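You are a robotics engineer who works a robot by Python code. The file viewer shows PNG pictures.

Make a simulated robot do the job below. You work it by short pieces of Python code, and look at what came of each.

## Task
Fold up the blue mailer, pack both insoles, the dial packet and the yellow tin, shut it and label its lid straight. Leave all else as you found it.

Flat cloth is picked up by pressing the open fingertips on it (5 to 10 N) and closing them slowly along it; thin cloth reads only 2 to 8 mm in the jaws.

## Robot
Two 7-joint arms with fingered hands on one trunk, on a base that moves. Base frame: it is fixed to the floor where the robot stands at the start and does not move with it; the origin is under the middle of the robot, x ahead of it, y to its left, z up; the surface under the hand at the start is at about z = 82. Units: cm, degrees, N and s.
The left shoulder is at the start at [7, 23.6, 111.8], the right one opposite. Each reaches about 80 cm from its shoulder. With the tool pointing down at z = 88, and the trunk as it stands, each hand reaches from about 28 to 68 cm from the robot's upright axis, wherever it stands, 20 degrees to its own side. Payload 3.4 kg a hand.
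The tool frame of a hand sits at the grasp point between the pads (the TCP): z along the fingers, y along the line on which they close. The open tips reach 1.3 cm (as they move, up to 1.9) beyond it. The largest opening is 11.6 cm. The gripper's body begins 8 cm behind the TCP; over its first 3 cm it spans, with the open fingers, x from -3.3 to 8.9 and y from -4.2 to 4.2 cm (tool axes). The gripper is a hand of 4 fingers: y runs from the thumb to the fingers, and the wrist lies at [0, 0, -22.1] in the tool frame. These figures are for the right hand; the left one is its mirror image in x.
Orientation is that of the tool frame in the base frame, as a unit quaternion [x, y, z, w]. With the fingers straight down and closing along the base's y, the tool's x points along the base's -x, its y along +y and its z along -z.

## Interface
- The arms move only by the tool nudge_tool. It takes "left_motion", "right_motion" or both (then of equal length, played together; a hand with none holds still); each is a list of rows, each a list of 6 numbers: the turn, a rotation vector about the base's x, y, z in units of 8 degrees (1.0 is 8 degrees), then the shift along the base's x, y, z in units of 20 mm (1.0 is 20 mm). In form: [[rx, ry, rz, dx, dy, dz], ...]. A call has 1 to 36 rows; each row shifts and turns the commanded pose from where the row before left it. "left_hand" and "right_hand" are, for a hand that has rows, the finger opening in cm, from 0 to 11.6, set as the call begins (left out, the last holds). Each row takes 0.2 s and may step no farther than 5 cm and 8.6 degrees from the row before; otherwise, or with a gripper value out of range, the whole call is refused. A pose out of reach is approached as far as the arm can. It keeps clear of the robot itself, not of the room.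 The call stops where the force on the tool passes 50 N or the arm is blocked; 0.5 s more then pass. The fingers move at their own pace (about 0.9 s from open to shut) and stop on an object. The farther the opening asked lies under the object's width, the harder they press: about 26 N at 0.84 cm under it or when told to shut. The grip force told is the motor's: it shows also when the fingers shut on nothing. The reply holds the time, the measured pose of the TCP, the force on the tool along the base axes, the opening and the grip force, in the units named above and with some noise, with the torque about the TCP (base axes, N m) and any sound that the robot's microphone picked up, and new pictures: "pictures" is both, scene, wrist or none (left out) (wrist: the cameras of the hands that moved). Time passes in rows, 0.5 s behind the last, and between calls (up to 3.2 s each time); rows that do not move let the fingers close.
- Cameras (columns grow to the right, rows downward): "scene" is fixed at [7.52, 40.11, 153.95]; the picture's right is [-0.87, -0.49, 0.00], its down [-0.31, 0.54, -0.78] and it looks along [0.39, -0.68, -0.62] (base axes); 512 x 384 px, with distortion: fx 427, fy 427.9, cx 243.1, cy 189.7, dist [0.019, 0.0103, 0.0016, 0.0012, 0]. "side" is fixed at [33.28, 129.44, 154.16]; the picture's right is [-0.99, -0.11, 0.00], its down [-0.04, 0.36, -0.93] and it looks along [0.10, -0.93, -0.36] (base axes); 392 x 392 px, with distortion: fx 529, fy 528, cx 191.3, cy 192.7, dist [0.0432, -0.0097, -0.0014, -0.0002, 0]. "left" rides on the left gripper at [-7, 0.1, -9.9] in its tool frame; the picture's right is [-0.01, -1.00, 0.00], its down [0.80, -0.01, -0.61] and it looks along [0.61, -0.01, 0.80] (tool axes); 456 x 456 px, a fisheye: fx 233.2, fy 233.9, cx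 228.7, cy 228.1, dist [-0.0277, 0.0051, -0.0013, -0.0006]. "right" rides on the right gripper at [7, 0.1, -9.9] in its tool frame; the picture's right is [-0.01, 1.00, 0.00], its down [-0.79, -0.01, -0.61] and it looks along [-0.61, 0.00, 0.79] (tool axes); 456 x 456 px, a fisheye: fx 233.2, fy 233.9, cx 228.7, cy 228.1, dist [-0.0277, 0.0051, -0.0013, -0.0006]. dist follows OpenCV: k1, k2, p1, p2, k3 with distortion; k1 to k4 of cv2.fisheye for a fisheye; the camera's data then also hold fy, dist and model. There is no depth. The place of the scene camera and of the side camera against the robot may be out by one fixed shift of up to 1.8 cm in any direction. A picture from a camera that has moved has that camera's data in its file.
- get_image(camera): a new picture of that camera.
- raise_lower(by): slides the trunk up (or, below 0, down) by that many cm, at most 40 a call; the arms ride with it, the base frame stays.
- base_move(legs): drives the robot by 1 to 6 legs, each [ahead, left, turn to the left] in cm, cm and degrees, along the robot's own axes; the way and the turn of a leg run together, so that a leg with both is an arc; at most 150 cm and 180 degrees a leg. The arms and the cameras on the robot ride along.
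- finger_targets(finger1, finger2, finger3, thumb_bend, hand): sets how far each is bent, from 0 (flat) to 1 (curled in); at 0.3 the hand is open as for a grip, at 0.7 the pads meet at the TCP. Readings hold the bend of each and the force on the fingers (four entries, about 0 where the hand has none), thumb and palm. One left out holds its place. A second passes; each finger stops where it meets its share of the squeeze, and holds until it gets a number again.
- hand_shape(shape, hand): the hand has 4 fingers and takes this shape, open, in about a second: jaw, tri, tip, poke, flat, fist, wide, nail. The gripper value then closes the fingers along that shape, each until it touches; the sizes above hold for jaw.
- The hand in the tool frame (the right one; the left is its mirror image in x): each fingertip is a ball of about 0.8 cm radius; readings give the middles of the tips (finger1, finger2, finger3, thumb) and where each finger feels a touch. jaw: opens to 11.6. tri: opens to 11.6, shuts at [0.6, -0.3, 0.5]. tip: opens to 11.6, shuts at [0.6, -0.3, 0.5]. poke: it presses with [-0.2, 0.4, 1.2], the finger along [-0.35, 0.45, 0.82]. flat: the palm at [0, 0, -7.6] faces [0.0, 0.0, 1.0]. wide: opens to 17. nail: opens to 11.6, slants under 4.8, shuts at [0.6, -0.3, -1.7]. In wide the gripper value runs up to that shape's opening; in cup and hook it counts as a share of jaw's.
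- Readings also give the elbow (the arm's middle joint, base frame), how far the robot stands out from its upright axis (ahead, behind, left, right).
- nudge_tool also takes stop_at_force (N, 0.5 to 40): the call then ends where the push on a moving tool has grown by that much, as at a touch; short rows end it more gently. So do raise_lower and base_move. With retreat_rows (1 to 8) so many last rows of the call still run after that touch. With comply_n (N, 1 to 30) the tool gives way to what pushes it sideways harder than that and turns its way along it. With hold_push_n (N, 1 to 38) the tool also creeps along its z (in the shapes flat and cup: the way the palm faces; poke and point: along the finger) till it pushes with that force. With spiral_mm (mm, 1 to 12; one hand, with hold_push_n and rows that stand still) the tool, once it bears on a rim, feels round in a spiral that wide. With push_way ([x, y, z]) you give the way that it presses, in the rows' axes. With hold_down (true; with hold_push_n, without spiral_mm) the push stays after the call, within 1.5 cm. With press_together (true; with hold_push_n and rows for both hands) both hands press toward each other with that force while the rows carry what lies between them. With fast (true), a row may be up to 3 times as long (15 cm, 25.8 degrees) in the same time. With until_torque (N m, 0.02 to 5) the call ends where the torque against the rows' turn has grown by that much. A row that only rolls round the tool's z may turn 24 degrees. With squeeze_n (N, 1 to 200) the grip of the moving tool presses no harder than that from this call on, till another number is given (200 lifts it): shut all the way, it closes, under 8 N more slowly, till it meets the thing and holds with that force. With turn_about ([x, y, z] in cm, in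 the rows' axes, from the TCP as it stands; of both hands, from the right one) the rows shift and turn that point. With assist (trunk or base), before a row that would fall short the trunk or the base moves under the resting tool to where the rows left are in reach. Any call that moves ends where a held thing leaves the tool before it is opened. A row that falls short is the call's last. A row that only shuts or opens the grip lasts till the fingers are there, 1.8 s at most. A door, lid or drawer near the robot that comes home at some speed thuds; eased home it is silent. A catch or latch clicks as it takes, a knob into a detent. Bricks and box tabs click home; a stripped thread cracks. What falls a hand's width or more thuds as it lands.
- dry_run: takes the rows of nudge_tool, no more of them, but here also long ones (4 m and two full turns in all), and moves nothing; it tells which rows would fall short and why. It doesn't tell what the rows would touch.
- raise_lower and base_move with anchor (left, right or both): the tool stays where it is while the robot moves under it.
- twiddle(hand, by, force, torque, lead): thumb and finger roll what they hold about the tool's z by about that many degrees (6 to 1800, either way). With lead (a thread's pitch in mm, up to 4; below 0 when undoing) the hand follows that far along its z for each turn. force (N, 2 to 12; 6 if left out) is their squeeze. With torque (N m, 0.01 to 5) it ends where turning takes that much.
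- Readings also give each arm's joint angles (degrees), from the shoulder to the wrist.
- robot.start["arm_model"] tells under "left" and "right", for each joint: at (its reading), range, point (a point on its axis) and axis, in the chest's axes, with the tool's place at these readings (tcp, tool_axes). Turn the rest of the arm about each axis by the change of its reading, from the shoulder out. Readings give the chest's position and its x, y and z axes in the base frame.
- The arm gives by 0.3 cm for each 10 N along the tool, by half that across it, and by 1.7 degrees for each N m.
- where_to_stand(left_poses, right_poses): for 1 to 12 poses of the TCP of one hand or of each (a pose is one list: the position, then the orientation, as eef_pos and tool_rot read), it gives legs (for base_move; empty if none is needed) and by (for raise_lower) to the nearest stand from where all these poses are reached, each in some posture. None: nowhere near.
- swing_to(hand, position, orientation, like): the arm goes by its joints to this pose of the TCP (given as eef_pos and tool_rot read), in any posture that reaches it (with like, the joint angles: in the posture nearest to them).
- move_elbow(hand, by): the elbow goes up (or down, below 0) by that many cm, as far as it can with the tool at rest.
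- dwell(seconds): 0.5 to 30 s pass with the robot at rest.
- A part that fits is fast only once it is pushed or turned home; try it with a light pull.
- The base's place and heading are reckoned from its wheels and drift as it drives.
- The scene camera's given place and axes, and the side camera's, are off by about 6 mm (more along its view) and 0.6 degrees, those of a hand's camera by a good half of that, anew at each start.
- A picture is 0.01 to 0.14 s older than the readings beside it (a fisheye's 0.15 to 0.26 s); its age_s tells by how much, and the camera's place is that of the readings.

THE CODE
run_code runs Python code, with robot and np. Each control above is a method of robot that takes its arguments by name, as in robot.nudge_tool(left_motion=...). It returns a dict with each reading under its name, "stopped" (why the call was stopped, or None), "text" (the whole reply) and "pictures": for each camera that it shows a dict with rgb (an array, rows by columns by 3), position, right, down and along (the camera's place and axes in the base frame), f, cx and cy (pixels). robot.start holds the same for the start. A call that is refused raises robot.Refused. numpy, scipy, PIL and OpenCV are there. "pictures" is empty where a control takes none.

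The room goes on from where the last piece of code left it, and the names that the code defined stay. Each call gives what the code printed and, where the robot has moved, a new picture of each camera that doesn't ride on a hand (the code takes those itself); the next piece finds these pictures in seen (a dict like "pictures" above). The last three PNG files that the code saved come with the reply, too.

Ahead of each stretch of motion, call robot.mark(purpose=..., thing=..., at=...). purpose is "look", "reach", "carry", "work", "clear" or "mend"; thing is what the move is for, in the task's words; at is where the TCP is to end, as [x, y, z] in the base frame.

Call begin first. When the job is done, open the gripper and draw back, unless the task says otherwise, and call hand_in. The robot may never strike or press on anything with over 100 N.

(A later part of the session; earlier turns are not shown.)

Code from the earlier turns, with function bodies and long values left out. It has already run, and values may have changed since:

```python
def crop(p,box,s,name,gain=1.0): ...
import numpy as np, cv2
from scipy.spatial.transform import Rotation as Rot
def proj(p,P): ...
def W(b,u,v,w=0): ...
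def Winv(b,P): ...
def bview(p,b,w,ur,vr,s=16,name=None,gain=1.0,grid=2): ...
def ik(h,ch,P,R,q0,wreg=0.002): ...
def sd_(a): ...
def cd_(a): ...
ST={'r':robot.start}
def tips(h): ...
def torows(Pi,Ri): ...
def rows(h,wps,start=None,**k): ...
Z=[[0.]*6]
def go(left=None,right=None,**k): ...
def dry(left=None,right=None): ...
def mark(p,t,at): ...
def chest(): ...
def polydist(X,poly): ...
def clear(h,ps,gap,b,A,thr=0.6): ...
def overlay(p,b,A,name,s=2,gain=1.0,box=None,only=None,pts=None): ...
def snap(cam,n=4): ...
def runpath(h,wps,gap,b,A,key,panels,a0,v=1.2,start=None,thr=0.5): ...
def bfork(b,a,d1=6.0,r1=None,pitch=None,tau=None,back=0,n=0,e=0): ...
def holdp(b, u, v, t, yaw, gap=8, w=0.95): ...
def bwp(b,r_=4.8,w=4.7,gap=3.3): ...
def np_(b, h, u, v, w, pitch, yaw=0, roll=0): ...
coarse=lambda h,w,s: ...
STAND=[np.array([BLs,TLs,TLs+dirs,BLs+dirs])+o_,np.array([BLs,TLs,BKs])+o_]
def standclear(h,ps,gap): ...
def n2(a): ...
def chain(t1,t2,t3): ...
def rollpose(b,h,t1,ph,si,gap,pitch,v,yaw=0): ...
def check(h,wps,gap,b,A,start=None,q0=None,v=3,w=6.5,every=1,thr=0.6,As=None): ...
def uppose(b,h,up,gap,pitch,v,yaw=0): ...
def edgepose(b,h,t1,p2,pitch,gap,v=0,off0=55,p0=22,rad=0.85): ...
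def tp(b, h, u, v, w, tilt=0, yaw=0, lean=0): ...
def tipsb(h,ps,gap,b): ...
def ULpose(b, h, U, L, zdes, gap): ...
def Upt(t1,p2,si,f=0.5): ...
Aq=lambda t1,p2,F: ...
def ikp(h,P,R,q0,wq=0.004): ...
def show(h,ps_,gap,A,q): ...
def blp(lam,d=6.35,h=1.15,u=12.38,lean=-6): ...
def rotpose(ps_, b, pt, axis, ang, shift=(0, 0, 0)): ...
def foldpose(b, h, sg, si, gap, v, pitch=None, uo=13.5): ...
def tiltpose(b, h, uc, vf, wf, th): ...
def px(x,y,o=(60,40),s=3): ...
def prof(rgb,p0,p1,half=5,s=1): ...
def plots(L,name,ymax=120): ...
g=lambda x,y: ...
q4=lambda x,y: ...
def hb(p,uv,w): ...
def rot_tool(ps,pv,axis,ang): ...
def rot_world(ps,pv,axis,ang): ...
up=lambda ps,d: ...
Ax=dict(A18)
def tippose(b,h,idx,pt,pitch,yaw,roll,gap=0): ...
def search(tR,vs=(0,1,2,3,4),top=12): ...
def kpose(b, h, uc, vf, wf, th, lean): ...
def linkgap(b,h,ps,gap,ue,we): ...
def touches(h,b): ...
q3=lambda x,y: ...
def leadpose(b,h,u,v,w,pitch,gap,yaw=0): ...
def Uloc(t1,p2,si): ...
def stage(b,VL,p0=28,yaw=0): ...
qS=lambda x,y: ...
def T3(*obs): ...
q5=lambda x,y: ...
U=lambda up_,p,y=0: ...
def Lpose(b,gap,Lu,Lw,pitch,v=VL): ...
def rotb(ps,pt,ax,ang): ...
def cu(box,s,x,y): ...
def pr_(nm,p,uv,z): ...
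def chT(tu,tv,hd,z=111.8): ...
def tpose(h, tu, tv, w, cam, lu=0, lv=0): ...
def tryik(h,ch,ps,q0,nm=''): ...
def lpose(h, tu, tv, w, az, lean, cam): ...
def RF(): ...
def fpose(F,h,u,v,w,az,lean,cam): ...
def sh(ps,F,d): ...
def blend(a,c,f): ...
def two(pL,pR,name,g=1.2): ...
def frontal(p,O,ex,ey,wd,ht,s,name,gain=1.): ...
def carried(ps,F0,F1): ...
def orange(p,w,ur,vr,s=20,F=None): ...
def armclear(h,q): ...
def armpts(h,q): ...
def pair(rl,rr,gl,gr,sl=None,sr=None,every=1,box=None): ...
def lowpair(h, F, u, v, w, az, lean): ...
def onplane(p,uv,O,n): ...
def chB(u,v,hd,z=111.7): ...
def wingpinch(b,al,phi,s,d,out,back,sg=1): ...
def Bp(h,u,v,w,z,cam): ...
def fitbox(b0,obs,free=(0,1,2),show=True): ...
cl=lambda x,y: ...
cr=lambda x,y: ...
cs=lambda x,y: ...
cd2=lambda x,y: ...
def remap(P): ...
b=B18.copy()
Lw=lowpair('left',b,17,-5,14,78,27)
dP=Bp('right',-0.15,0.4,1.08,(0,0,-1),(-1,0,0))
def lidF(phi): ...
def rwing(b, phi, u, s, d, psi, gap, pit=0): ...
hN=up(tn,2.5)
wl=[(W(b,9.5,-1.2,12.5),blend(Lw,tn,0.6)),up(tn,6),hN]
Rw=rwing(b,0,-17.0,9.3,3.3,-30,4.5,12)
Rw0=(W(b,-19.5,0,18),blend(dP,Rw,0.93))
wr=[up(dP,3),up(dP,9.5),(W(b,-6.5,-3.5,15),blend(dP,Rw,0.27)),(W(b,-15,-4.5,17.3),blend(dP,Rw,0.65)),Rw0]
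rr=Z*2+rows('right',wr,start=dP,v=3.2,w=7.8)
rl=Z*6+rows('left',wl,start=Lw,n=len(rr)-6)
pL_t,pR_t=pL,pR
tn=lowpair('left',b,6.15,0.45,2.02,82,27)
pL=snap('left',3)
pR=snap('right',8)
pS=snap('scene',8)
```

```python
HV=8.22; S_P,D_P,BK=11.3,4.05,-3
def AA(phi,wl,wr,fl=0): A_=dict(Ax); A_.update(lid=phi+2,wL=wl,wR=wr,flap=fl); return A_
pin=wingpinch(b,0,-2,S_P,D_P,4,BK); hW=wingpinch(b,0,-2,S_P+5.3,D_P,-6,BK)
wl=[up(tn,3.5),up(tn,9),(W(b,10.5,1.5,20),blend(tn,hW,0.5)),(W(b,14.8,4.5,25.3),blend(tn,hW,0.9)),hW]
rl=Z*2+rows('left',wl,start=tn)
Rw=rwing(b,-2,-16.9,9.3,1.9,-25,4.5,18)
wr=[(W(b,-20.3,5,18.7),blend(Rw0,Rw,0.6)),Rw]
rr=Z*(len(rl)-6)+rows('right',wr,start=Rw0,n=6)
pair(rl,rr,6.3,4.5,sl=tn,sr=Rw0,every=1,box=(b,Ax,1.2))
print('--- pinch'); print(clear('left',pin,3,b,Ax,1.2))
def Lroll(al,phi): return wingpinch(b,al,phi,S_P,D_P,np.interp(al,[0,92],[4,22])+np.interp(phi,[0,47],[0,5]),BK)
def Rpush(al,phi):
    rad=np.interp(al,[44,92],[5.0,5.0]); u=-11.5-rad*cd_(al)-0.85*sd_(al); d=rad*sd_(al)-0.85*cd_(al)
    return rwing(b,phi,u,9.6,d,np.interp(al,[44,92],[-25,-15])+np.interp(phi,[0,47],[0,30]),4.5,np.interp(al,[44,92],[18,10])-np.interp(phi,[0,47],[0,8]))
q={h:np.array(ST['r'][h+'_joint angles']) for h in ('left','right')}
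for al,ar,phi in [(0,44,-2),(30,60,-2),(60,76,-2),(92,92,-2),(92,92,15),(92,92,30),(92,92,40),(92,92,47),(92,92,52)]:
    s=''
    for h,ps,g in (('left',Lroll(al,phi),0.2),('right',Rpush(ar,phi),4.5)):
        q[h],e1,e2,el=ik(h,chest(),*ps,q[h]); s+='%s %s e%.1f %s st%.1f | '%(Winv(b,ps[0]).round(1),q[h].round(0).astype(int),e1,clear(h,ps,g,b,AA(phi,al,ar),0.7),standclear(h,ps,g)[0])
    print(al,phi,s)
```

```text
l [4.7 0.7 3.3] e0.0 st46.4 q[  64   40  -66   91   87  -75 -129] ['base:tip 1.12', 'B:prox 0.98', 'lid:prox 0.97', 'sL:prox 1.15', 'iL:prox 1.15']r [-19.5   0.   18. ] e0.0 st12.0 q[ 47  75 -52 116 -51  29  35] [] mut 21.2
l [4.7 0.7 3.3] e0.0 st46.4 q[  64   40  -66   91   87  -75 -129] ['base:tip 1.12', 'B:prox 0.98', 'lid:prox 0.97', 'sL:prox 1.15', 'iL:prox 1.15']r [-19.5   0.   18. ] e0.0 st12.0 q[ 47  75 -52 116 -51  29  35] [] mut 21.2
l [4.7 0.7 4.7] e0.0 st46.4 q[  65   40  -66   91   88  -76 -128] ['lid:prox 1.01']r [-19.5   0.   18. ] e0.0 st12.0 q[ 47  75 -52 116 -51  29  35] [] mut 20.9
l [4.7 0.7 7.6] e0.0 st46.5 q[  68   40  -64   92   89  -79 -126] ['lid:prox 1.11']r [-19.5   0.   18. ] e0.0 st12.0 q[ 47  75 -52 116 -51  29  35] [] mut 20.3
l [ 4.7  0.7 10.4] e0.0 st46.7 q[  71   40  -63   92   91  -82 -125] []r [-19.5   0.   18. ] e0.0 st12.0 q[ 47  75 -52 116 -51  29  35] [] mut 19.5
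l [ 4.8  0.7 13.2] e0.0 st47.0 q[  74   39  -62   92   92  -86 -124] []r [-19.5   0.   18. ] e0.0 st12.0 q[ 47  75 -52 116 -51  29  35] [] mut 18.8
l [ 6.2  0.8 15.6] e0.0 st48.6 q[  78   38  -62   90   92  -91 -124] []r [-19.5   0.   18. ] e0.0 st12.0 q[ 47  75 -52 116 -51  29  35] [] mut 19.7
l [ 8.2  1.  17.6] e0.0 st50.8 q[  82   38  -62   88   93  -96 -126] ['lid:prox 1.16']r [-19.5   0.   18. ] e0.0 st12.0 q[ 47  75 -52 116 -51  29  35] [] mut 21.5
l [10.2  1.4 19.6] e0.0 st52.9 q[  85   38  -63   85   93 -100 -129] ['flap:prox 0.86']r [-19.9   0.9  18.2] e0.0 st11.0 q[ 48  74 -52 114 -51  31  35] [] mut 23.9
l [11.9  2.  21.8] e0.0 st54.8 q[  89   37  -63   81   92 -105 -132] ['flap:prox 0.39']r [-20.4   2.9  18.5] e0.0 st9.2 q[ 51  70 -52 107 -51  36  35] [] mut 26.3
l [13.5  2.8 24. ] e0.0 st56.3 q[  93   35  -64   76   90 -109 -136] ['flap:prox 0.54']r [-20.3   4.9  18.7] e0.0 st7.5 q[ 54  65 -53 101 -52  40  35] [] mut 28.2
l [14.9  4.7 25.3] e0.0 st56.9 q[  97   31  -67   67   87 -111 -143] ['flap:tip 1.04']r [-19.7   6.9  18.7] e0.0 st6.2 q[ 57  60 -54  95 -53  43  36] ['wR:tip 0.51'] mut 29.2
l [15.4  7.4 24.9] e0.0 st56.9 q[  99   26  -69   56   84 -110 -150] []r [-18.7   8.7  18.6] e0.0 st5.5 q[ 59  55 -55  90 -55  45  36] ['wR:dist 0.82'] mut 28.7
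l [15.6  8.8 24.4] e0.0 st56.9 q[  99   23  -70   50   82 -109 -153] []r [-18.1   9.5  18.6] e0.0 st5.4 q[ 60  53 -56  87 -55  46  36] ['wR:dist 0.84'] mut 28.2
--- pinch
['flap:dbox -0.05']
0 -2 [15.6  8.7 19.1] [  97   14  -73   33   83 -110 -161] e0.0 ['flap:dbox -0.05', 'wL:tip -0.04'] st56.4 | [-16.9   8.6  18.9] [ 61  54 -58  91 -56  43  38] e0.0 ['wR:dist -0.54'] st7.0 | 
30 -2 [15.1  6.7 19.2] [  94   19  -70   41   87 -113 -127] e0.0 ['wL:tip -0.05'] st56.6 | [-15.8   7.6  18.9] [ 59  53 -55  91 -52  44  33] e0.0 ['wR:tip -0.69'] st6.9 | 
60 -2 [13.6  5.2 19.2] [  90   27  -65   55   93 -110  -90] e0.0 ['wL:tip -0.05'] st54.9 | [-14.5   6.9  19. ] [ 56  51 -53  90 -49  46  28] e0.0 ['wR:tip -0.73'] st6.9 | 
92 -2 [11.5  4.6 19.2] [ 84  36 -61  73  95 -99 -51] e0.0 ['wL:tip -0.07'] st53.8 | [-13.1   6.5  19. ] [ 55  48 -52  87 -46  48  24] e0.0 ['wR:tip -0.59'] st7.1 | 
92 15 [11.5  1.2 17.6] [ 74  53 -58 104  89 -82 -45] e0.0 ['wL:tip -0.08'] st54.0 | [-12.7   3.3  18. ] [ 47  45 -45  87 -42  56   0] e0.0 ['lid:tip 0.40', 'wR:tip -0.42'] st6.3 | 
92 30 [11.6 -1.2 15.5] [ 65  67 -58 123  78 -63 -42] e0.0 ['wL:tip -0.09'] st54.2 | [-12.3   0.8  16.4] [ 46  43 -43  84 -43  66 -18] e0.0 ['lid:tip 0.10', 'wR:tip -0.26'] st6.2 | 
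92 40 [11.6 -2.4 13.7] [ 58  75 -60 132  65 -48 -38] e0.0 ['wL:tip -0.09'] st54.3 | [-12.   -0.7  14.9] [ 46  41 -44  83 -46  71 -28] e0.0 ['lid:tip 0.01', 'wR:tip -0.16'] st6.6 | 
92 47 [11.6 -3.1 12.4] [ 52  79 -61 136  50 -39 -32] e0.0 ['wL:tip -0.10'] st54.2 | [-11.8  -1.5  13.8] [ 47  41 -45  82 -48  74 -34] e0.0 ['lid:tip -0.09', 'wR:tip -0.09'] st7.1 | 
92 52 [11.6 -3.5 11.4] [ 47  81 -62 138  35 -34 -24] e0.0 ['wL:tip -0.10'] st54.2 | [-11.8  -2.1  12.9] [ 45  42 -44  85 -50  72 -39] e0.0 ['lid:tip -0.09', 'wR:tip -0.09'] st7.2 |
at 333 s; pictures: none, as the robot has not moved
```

```python
S_P=10.7
def Lroll(al,phi): return wingpinch(b,al,phi,S_P,D_P,np.interp(al,[0,92],[2,22])+np.interp(phi,[0,47],[0,5]),BK)
def Rpush(al,phi,off=0.85):
    pit=np.interp(al,[44,92],[18,10])-np.interp(phi,[0,47],[0,10]); rad=5.0
    u=-11.5-rad*cd_(al)-off*sd_(al); d=rad*sd_(al)-off*cd_(al); psi=np.interp(al,[44,92],[-22,-15])+np.interp(phi,[0,47],[0,30])
    return rwing(b,phi,u-3.8*sd_(pit)*cd_(psi),7.8,d-3.8*sd_(pit)*sd_(psi),psi,4.5,pit)
pin=Lroll(0,-2); hW=wingpinch(b,0,-2,S_P+5.8,D_P,-8,BK)
wl=[up(tn,3.5),up(tn,8.5),(W(b,10.5,0.2,19),blend(tn,hW,0.5)),(W(b,15.2,3.2,24.8),blend(tn,hW,0.85)),hW]
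rl=Z*2+rows('left',wl,start=tn)
Rw=Rpush(44,-2,1.9)
wr=[(W(b,-21.2,5,17.6),blend(Rw0,Rw,0.6)),Rw]
rr=Z*(len(rl)-6)+rows('right',wr,start=Rw0,n=6)
pair(rl,rr,6.3,4.5,sl=tn,sr=Rw0,every=1,box=(b,Ax,1.2))
for al,ar,phi in [(0,44,-2),(30,60,-2),(60,76,-2),(92,92,-2),(92,92,15),(92,92,30),(92,92,40),(92,92,47)]:
    s=''
    for h,ps,g in (('left',Lroll(al,phi),0.2),('right',Rpush(ar,phi),4.5)):
        q[h],e1,e2,el=ik(h,chest(),*ps,q[h]); s+='%s %s e%.1f %s st%.1f | '%(Winv(b,ps[0]).round(1),q[h].round(0).astype(int),e1,clear(h,ps,g,b,AA(phi,al,ar),0.7),standclear(h,ps,g)[0])
    print(al,phi,s)
d=dry(rl+rows('left',[pin,Lroll(30,-2),Lroll(60,-2),Lroll(92,-2)],start=hW,w=7.5),None)
```

```text
l [4.7 0.7 3.3] e0.0 st46.4 q[  64   40  -66   91   87  -75 -129] ['base:tip 1.12', 'B:prox 0.98', 'lid:prox 0.97', 'sL:prox 1.15', 'iL:prox 1.15']r [-19.5   0.   18. ] e0.0 st12.0 q[ 47  75 -52 116 -51  29  35] [] mut 21.2
l [4.7 0.7 3.3] e0.0 st46.4 q[  64   40  -66   91   87  -75 -129] ['base:tip 1.12', 'B:prox 0.98', 'lid:prox 0.97', 'sL:prox 1.15', 'iL:prox 1.15']r [-19.5   0.   18. ] e0.0 st12.0 q[ 47  75 -52 116 -51  29  35] [] mut 21.2
l [4.7 0.7 4.8] e0.0 st46.4 q[  65   40  -66   91   88  -76 -128] ['lid:prox 1.02']r [-19.5   0.   18. ] e0.0 st12.0 q[ 47  75 -52 116 -51  29  35] [] mut 20.9
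l [4.7 0.7 7.7] e0.0 st46.5 q[  68   40  -64   92   89  -79 -126] ['lid:prox 1.12']r [-19.5   0.   18. ] e0.0 st12.0 q[ 47  75 -52 116 -51  29  35] [] mut 20.3
l [ 4.7  0.7 10.6] e0.0 st46.7 q[  71   40  -63   92   91  -82 -125] []r [-19.5   0.   18. ] e0.0 st12.0 q[ 47  75 -52 116 -51  29  35] [] mut 19.4
l [ 5.1  0.6 13.4] e0.0 st47.3 q[  75   39  -63   92   92  -87 -124] []r [-19.5   0.   18. ] e0.0 st12.0 q[ 47  75 -52 116 -51  29  35] [] mut 19.1
l [ 7.   0.4 15.6] e0.0 st49.4 q[  78   40  -62   92   92  -92 -124] []r [-19.5   0.   18. ] e0.0 st12.0 q[ 47  75 -52 116 -51  29  35] [] mut 20.5
l [ 9.2  0.2 17.6] e0.0 st51.8 q[  81   41  -62   92   92  -96 -126] []r [-19.5   0.   18. ] e0.0 st12.0 q[ 47  75 -52 116 -51  29  35] [] mut 22.5
l [11.1  0.3 19.8] e0.0 st53.9 q[  85   41  -62   90   92 -101 -128] []r [-20.1   0.8  17.9] e0.0 st10.8 q[ 47  74 -51 113 -49  32  34] [] mut 25.1
l [12.8  0.8 22. ] e0.0 st55.8 q[  88   40  -62   87   92 -105 -131] []r [-21.    2.7  17.8] e0.0 st8.5 q[ 49  70 -51 107 -48  37  31] [] mut 28.0
l [14.4  1.9 24.1] e0.0 st57.3 q[  92   38  -63   81   90 -108 -135] []r [-21.3   4.7  17.6] e0.0 st6.2 q[ 51  65 -51  99 -49  43  30] [] mut 30.3
l [15.4  4.4 24.8] e0.0 st57.5 q[  95   34  -66   72   87 -109 -141] []r [-20.6   6.6  17.4] e0.0 st4.6 q[ 55  60 -53  93 -50  46  30] [] mut 30.8
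l [15.7  7.3 24.6] e0.0 st57.2 q[  97   28  -68   61   83 -108 -148] []r [-19.3   8.2  17.2] e0.0 st4.0 q[ 57  55 -54  87 -51  48  30] ['wR:dist 0.93'] mut 29.7
l [15.6  8.7 24.3] e0.0 st56.9 q[  98   25  -69   55   82 -107 -151] []r [-18.5   8.9  17.1] e0.0 st4.0 q[ 58  53 -55  85 -52  49  30] ['wR:dist 0.76'] mut 28.8
0 -2 [15.6  8.6 18.5] [  91   17  -61   41   73 -112 -159] e0.0 ['flap:dbox -0.49', 'wL:tip -0.04'] st56.4 | [-17.8   8.1  17.1] [ 57  53 -53  88 -54  48  32] e0.0 ['wR:dist -0.29'] st5.0 | 
30 -2 [15.1  6.6 18.6] [  90   19  -60   45   78 -115 -126] e0.0 ['flap:dbox 0.46', 'wL:tip -0.04'] st56.5 | [-16.7   7.2  17.2] [ 54  52 -51  89 -51  48  29] e0.0 ['wR:tip -0.07'] st5.3 | 
60 -2 [13.6  5.1 18.6] [  84   25  -54   56   83 -114  -90] e0.0 ['wL:tip -0.05'] st54.9 | [-15.3   6.6  17.2] [ 52  50 -50  88 -49  48  25] e0.0 ['wR:tip -0.06'] st5.7 | 
92 -2 [11.5  4.5 18.6] [  76   32  -48   74   85 -105  -51] e0.0 ['wL:tip -0.07'] st53.7 | [-13.7   6.3  17.2] [ 51  47 -49  87 -47  49  22] e0.0 ['wR:tip -0.05'] st6.2 | 
92 15 [11.5  1.4 17.1] [ 62  47 -42 104  80 -90 -46] e0.0 ['wL:tip -0.08'] st54.0 | [-13.2   3.7  16.2] [ 44  43 -43  84 -44  58  -3] e0.0 ['wR:tip -0.05'] st5.4 | 
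92 30 [11.6 -0.9 15. ] [ 48  60 -38 122  72 -71 -45] e0.0 ['wL:tip -0.09'] st54.1 | [-12.6   1.7  14.8] [ 45  39 -42  78 -44  69 -21] e0.0 ['lid:tip 0.15', 'wR:tip -0.05'] st5.4 | 
92 40 [11.6 -2.1 13.3] [ 37  68 -37 131  62 -55 -43] e0.0 ['wL:tip -0.09'] st54.2 | [-12.1   0.5  13.5] [ 46  37 -42  75 -47  75 -31] e0.0 ['lid:tip 0.05', 'wR:tip -0.05'] st6.1 | 
92 47 [11.6 -2.7 12. ] [ 29  73 -37 135  51 -43 -39] e0.0 ['wL:tip -0.10'] st54.1 | [-11.8  -0.2  12.5] [ 47  36 -44  74 -49  79 -38] e0.0 ['lid:tip -0.06', 'wR:tip -0.05', 'oR:dist 0.52', 'sR:dist 0.52', 'iR:tip 0.66'] st6.7 | 
dry [30] every row is in reach
left fingertips at the last pose, as now bent (base frame): [[58.9, 8.8, 101.3], [62.9, 9.3, 101.1], [63.6, 12.3, 99.9], [60.1, 14.1, 99.2]]
at 333 s; pictures: scene, side
```

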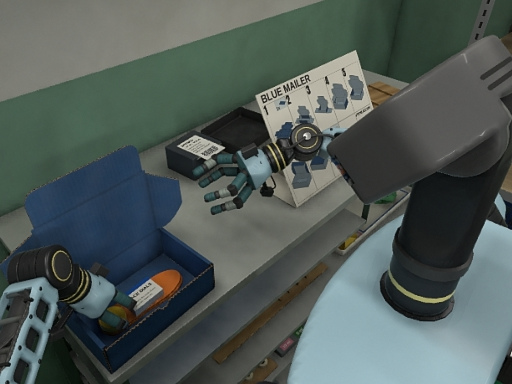

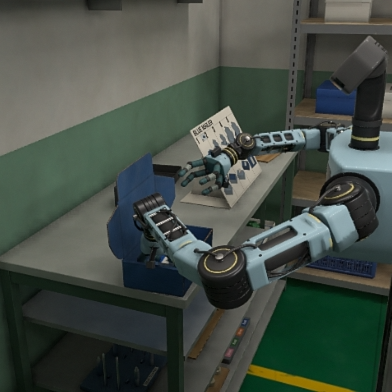

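```python
mark('reach','blue mailer',hW[0])
r=go(rl,rr,left_hand=6.3,right_hand=4.5)
pL=snap('left',6); pR=snap('right',6); pS=snap('scene',6); pD=snap('side',6)
print(Winv(b,tips('left')).round(2),Winv(b,tips('right')).round(2))
overlay(pL,b,Ax,'a.png',2.4,1.1); overlay(pR,b,Ax,'b.png',2.4,1.7); overlay(pS,b,Ax,'c.png',4,1.25,(0,100,260,384),only=['F'],pts=np.vstack([tips('left'),tips('right')]))
```

```text
t 337.9 stopped: None
  | left joints allow a turn about the tool's z of: [20.0, -320.0]
  | right joints allow a turn about the tool's z of: [190.0, -210.0]
  | stops so far: 1
  left P [66.44, 14.27, 106.51] F [-0.5, 0.0, 0.7] T [0.02, -0.03, 0.0] gap 6.37 grip 0.1 ff [0.0, 0.0, 0.0, 0.1, 0.0, 0.1] q [101.2, 27.4, -75.0, 57.9, 87.3, -105.5, -149.5]
  right P [58.62, -18.98, 99.32] F [0.0, -0.1, 0.2] T [0.01, 0.02, 0.01] gap 4.63 grip 0.1 ff [0.1, 0.1, 0.0, 0.0, 0.0, 0.1] q [57.8, 53.9, -54.1, 87.6, -52.6, 48.3, 31.5]
[[17.42  4.63 23.31]
 [13.66  4.59 23.62]
 [13.76 12.61 24.45]
 [17.33 12.67 24.19]] [[-17.67   5.83  15.32]
 [-16.46   6.41  18.97]
 [-18.84  12.04  18.74]
 [-19.93  11.51  15.24]]
at 338 s; pictures: scene, side, a.png, b.png, c.png
```

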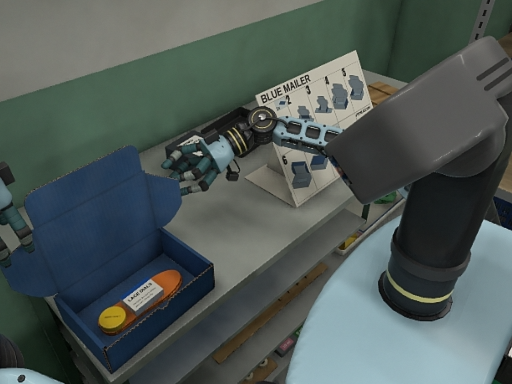

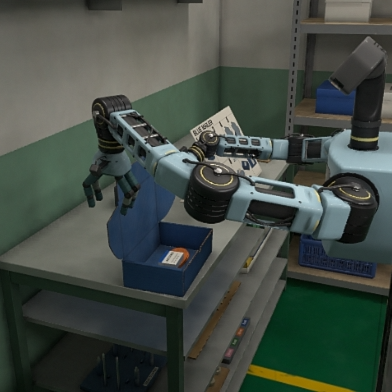

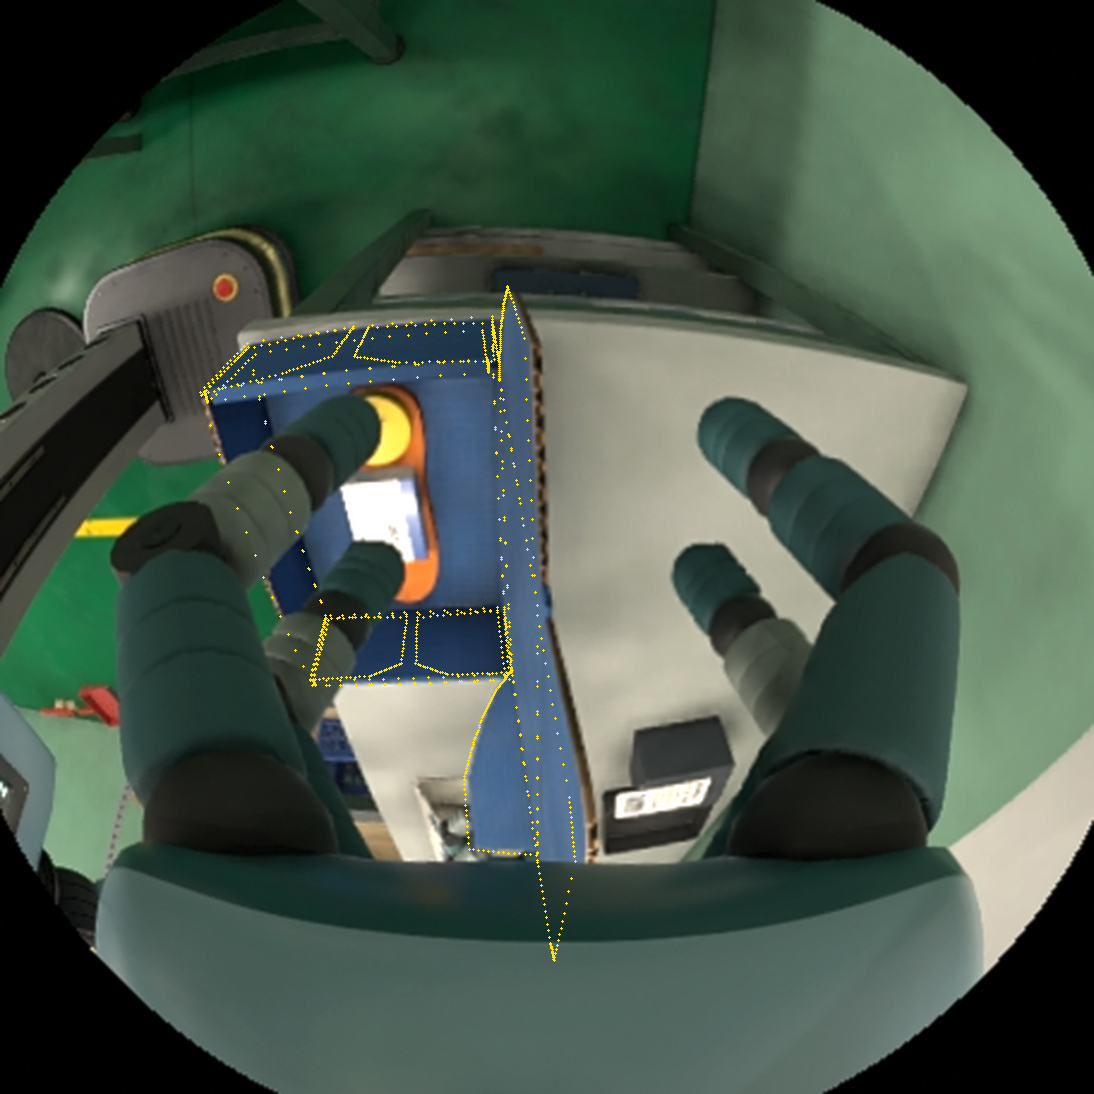

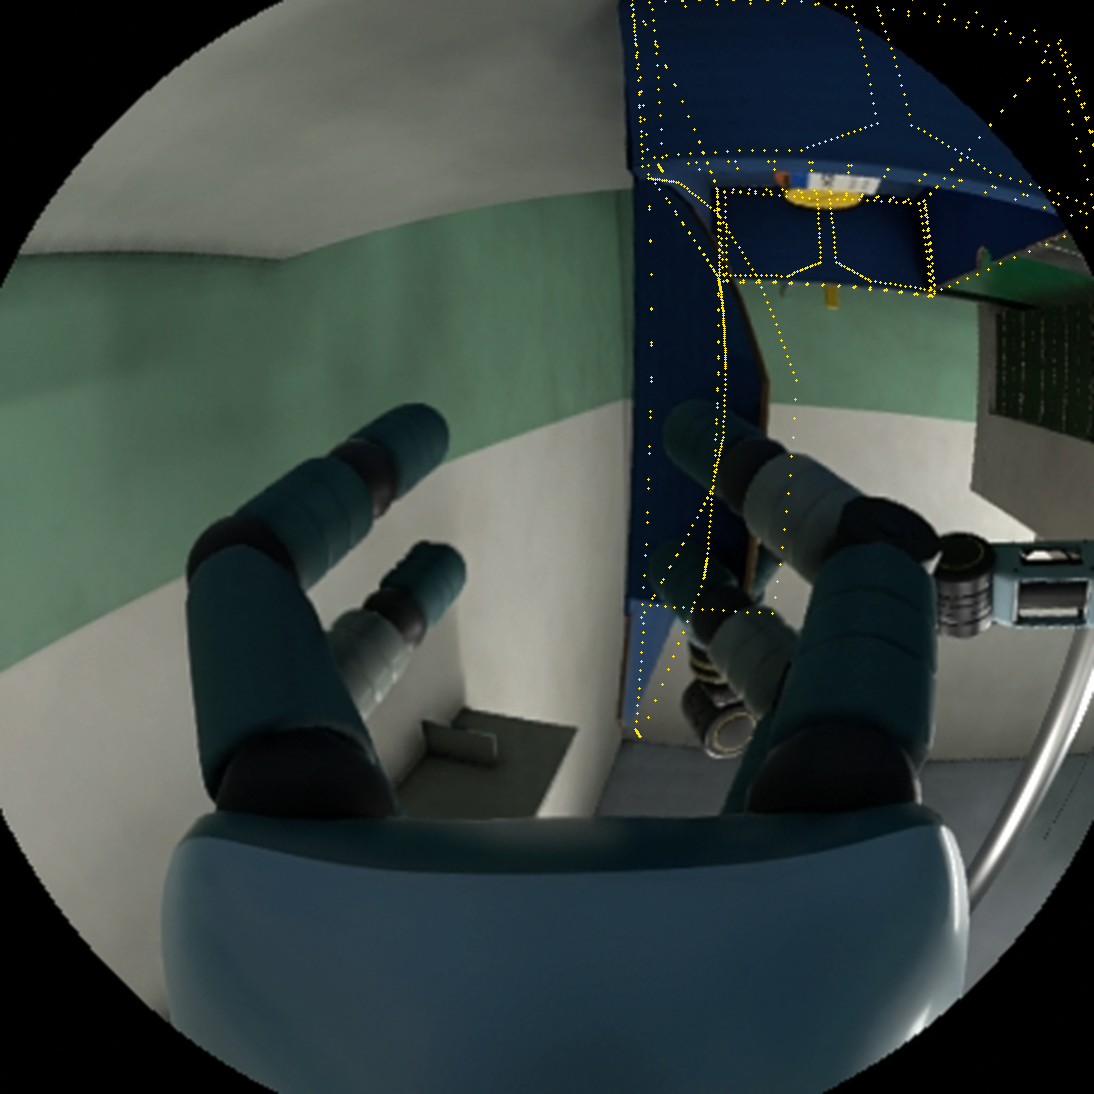

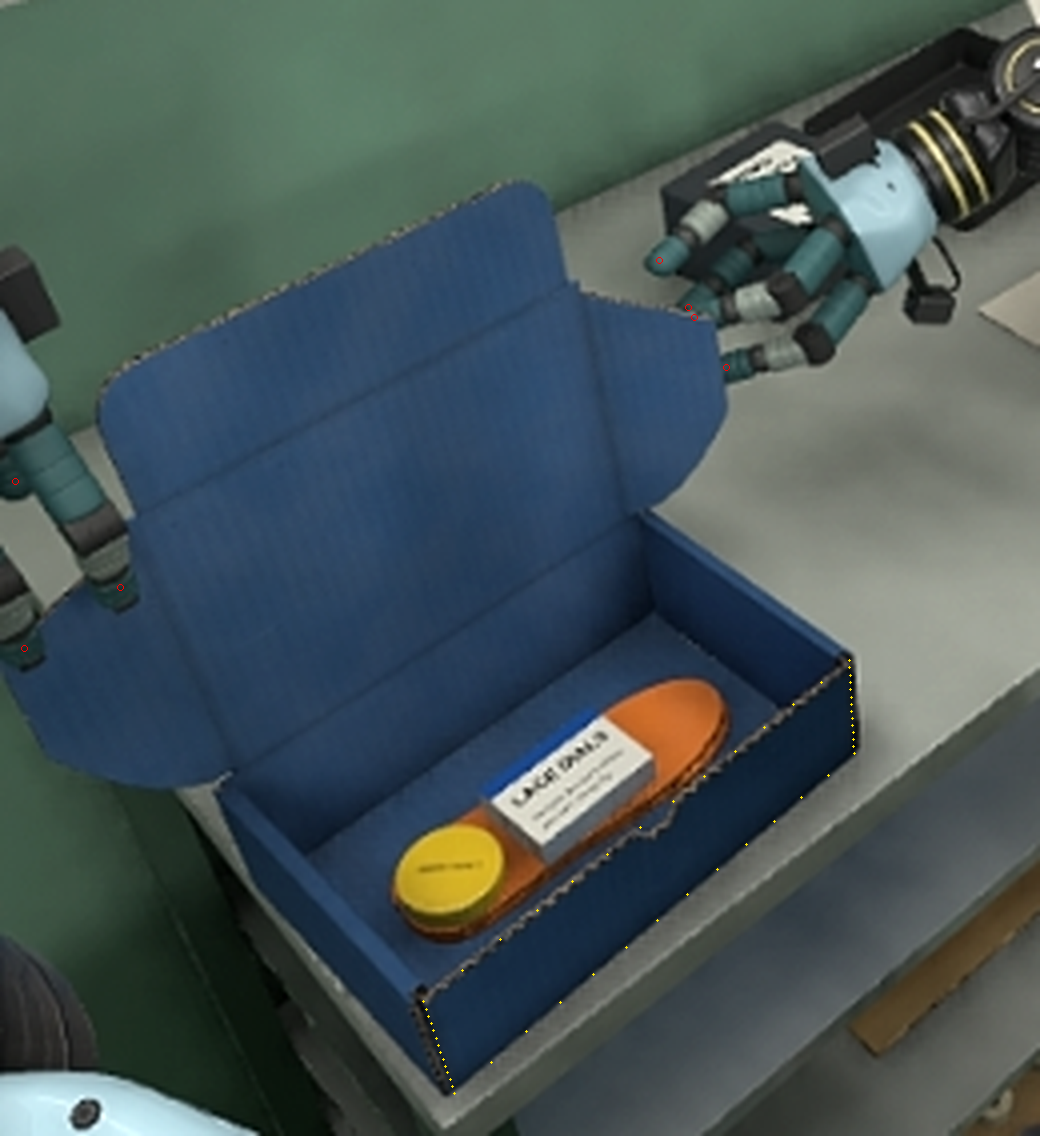

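```python
pL_h,pR_h=pL,pR
bR=b.copy(); bR[:2]=W(b,0,0.2,0)[:2]
pin=Lroll(0,-3.2)
mark('reach','blue mailer',pin[0])
r=go(rows('left',[pin],start=hW,n=4),None,left_hand=3.0)
print(Winv(b,tips('left')).round(2))
pL=snap('left',3); pS=snap('scene',4); overlay(pL,b,AA(-3.2,0,43),'a.png',2,1.1)
print(r['left_force'])
```

```text
t 339.2 stopped: None
  | left joints allow a turn about the tool's z of: [10.0, -330.0]
  | stops so far: 1
  left P [66.59, 14.3, 100.65] F [-0.1, -0.4, 0.2] T [0.0, 0.01, -0.01] gap 2.74 grip 0.1 ff [0.0, 0.0, 0.0, 0.0, 0.0, 0.0] q [96.7, 19.2, -76.7, 41.6, 87.5, -108.3, -157.4]
  right P [58.61, -18.99, 99.24] F [0.0, -0.1, 0.8] T [-0.03, 0.01, -0.01] gap 4.63 grip 0.1 ff [0.0, 0.1, 0.0, 0.0, 0.0, 0.0] q [57.8, 54.1, -54.0, 87.7, -52.6, 48.3, 31.5]
[[17.5   6.94 18.19]
 [13.72  6.97 18.49]
 [13.8  10.68 18.1 ]
 [17.46 10.82 17.86]]
[-0.1, -0.4, 0.2]
at 339 s; pictures: scene, side, a.png
```

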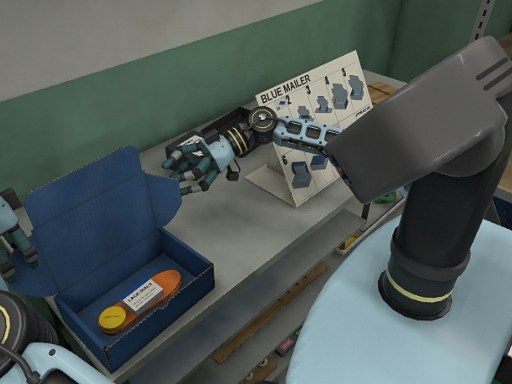

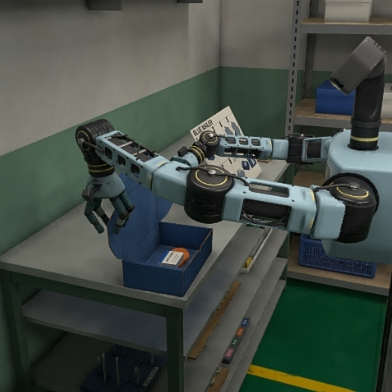

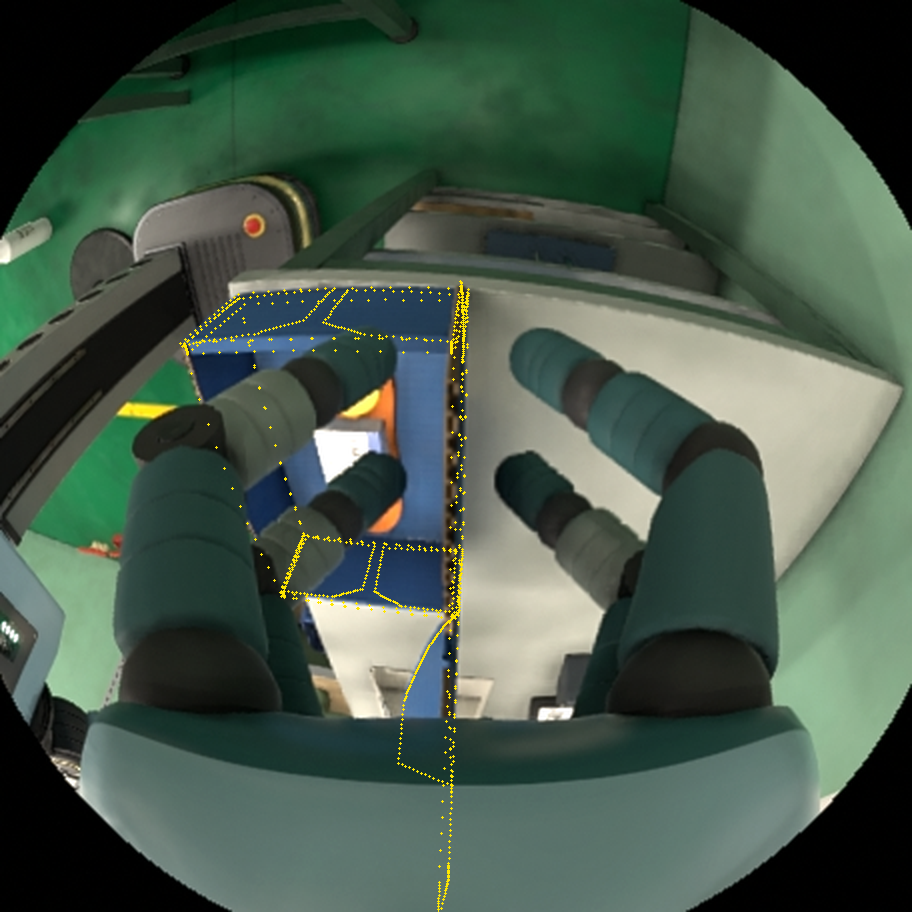

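```python
D_P=3.9; pin2=Lroll(0,-3.2)
r=go(rows('left',[pin2],start=pin,n=1)+Z,None,left_hand=0,squeeze_n=14)
print(r['left_fingertips'],Winv(b,tips('left')).round(2))
def Rpush(al,phi,off=0.85):
    pit=np.interp(al,[44,92],[18,10])-np.interp(phi,[0,47],[0,10]); rad=5.0
    u=-11.5-rad*cd_(al)-off*sd_(al); d=rad*sd_(al)-off*cd_(al); psi=np.interp(al,[44,92],[-22,-15])+np.interp(phi,[0,47],[0,30])
    return rwing(bR,phi,u-3.8*sd_(pit)*cd_(psi),7.8,d-3.8*sd_(pit)*sd_(psi),psi,4.5,pit)
def chain2(ps): return torows(np.array([p_[0] for p_ in ps]),Rot.from_matrix(np.array([p_[1] for p_ in ps])))
def ez(n): w_=np.ones(n); w_[0]=w_[-1]=0.5; return np.r_[0,np.cumsum(w_)]/w_.sum()
f=ez(14)
PL=[Lroll(92*t,-3.2+6*t) for t in f]
PR=[Rw]+[Rpush(np.interp(t,[0.2,1],[43,92]),-3.2+6*t,np.interp(t,[0,0.25],[1.9,0.85])) for t in f[1:]]
rl=chain2(PL); rr=chain2(PR); print(np.linalg.norm(np.array(rl)[:,:3],axis=1).max()*8)
d=dry(rl,rr)
```

```text
t 340.9 stopped: None
  | left joints allow a turn about the tool's z of: [10.0, -330.0]
  | stops so far: 1
  left P [66.6, 14.04, 100.65] F [0.0, -0.2, 0.5] T [0.02, -0.05, 0.0] gap 0.0 grip 14.4 ff [12.8, 12.2, 12.4, 0.0, 12.8, 0.0] q [96.5, 19.2, -76.6, 42.1, 87.5, -108.1, -156.9]
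    left_touch [[-1.85, 0.21, 0.29], [1.8, 0.07, 0.36], [1.86, -0.22, 0.5], [-1.83, -0.11, 0.43]]
  right P [58.64, -18.98, 99.22] F [0.5, 0.7, 0.6] T [0.01, 0.01, -0.03] gap 4.63 grip 0.0 ff [0.0, 0.0, 0.1, 0.0, 0.1, 0.0] q [57.8, 54.0, -54.0, 87.7, -52.6, 48.3, 31.5]
[[-1.88, 0.72, 0.45], [1.86, 0.58, 0.47], [1.95, -0.74, 0.42], [-1.77, -0.58, 0.43]] [[17.27  8.08 18.03]
 [13.54  8.24 18.2 ]
 [13.45  9.56 18.15]
 [17.16  9.38 17.95]]
7.176848646942361
dry [14, 14] every row is in reach
left fingertips at the last pose, as now bent (base frame): [[58.6, 11.0, 100.0], [62.4, 10.4, 100.3], [62.7, 11.6, 99.9], [59.0, 12.2, 99.6]]
right fingertips at the last pose, as now bent (base frame): [[54.1, -12.1, 97.1], [54.1, -11.4, 100.8], [59.6, -14.2, 101.1], [59.5, -14.8, 97.5]]
at 341 s; pictures: scene, side
```

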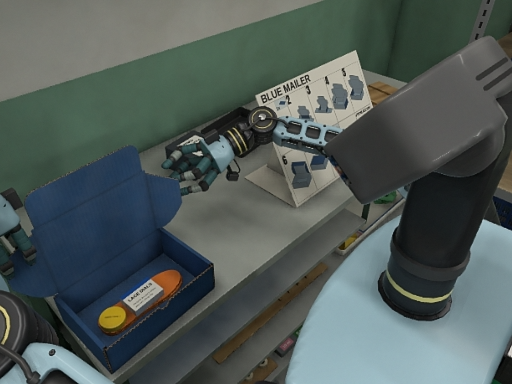

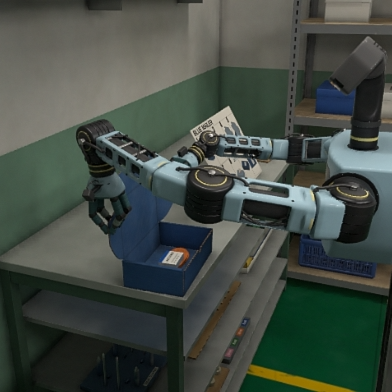

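```python
def Lroll(al,phi): return wingpinch(b,al,phi,S_P,D_P,np.interp(al,[0,92],[2,13])+np.interp(phi,[3,47],[0,9]),BK)
PL=[Lroll(92*t,-3.2+6*t) for t in f]; rl=chain2(PL)
mark('work','blue mailer',PL[-1][0])
r=go(rl,rr,squeeze_n=8)
pL=snap('left',4); pR=snap('right',4); pS=snap('scene',6); pD=snap('side',6)
A_=AA(2.8,92,92)
print(Winv(b,tips('left')).round(2),Winv(b,tips('right')).round(2))
overlay(pL,b,A_,'a.png',2.4,1.1); overlay(pR,b,A_,'b.png',2.4,1.7); overlay(pS,b,A_,'c.png',4,1.25,(0,100,260,384))
```

```text
t 345.1 stopped: None
  | left joints allow a turn about the tool's z of: [120.0, -210.0]
  | right joints allow a turn about the tool's z of: [210.0, -200.0]
  | stops so far: 1
  left P [60.57, 11.32, 100.36] F [-0.6, 1.0, 2.3] T [0.08, 0.09, -0.07] gap 0.0 grip 7.9 ff [7.5, 8.2, 6.1, 0.0, 9.7, 0.1] q [88.9, 39.7, -70.3, 84.4, 92.2, -95.6, -44.7]
    left_touch [[-1.8, 0.2, 0.26], [1.81, 0.34, 0.31], [1.83, -0.01, 0.54], [-1.81, -0.14, 0.51]]
  right P [56.67, -13.46, 99.16] F [-0.3, -1.0, 0.9] T [0.03, 0.01, 0.03] gap 4.61 grip 0.0 ff [0.1, 1.0, 0.1, 0.0, 0.1, 0.1] q [48.7, 48.8, -48.5, 89.8, -45.1, 48.0, 15.4]
    right_touch [None, [-2.33, 3.29, 1.29], None, None]
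[[10.44  1.78 17.86]
 [10.6   5.51 18.1 ]
 [11.86  5.57 17.9 ]
 [11.94  1.88 17.57]] [[-12.93   2.79  14.89]
 [-12.19   2.73  18.7 ]
 [-13.69   8.65  18.97]
 [-14.33   8.72  15.31]]
at 345 s; pictures: scene, side, a.png, b.png, c.png
```

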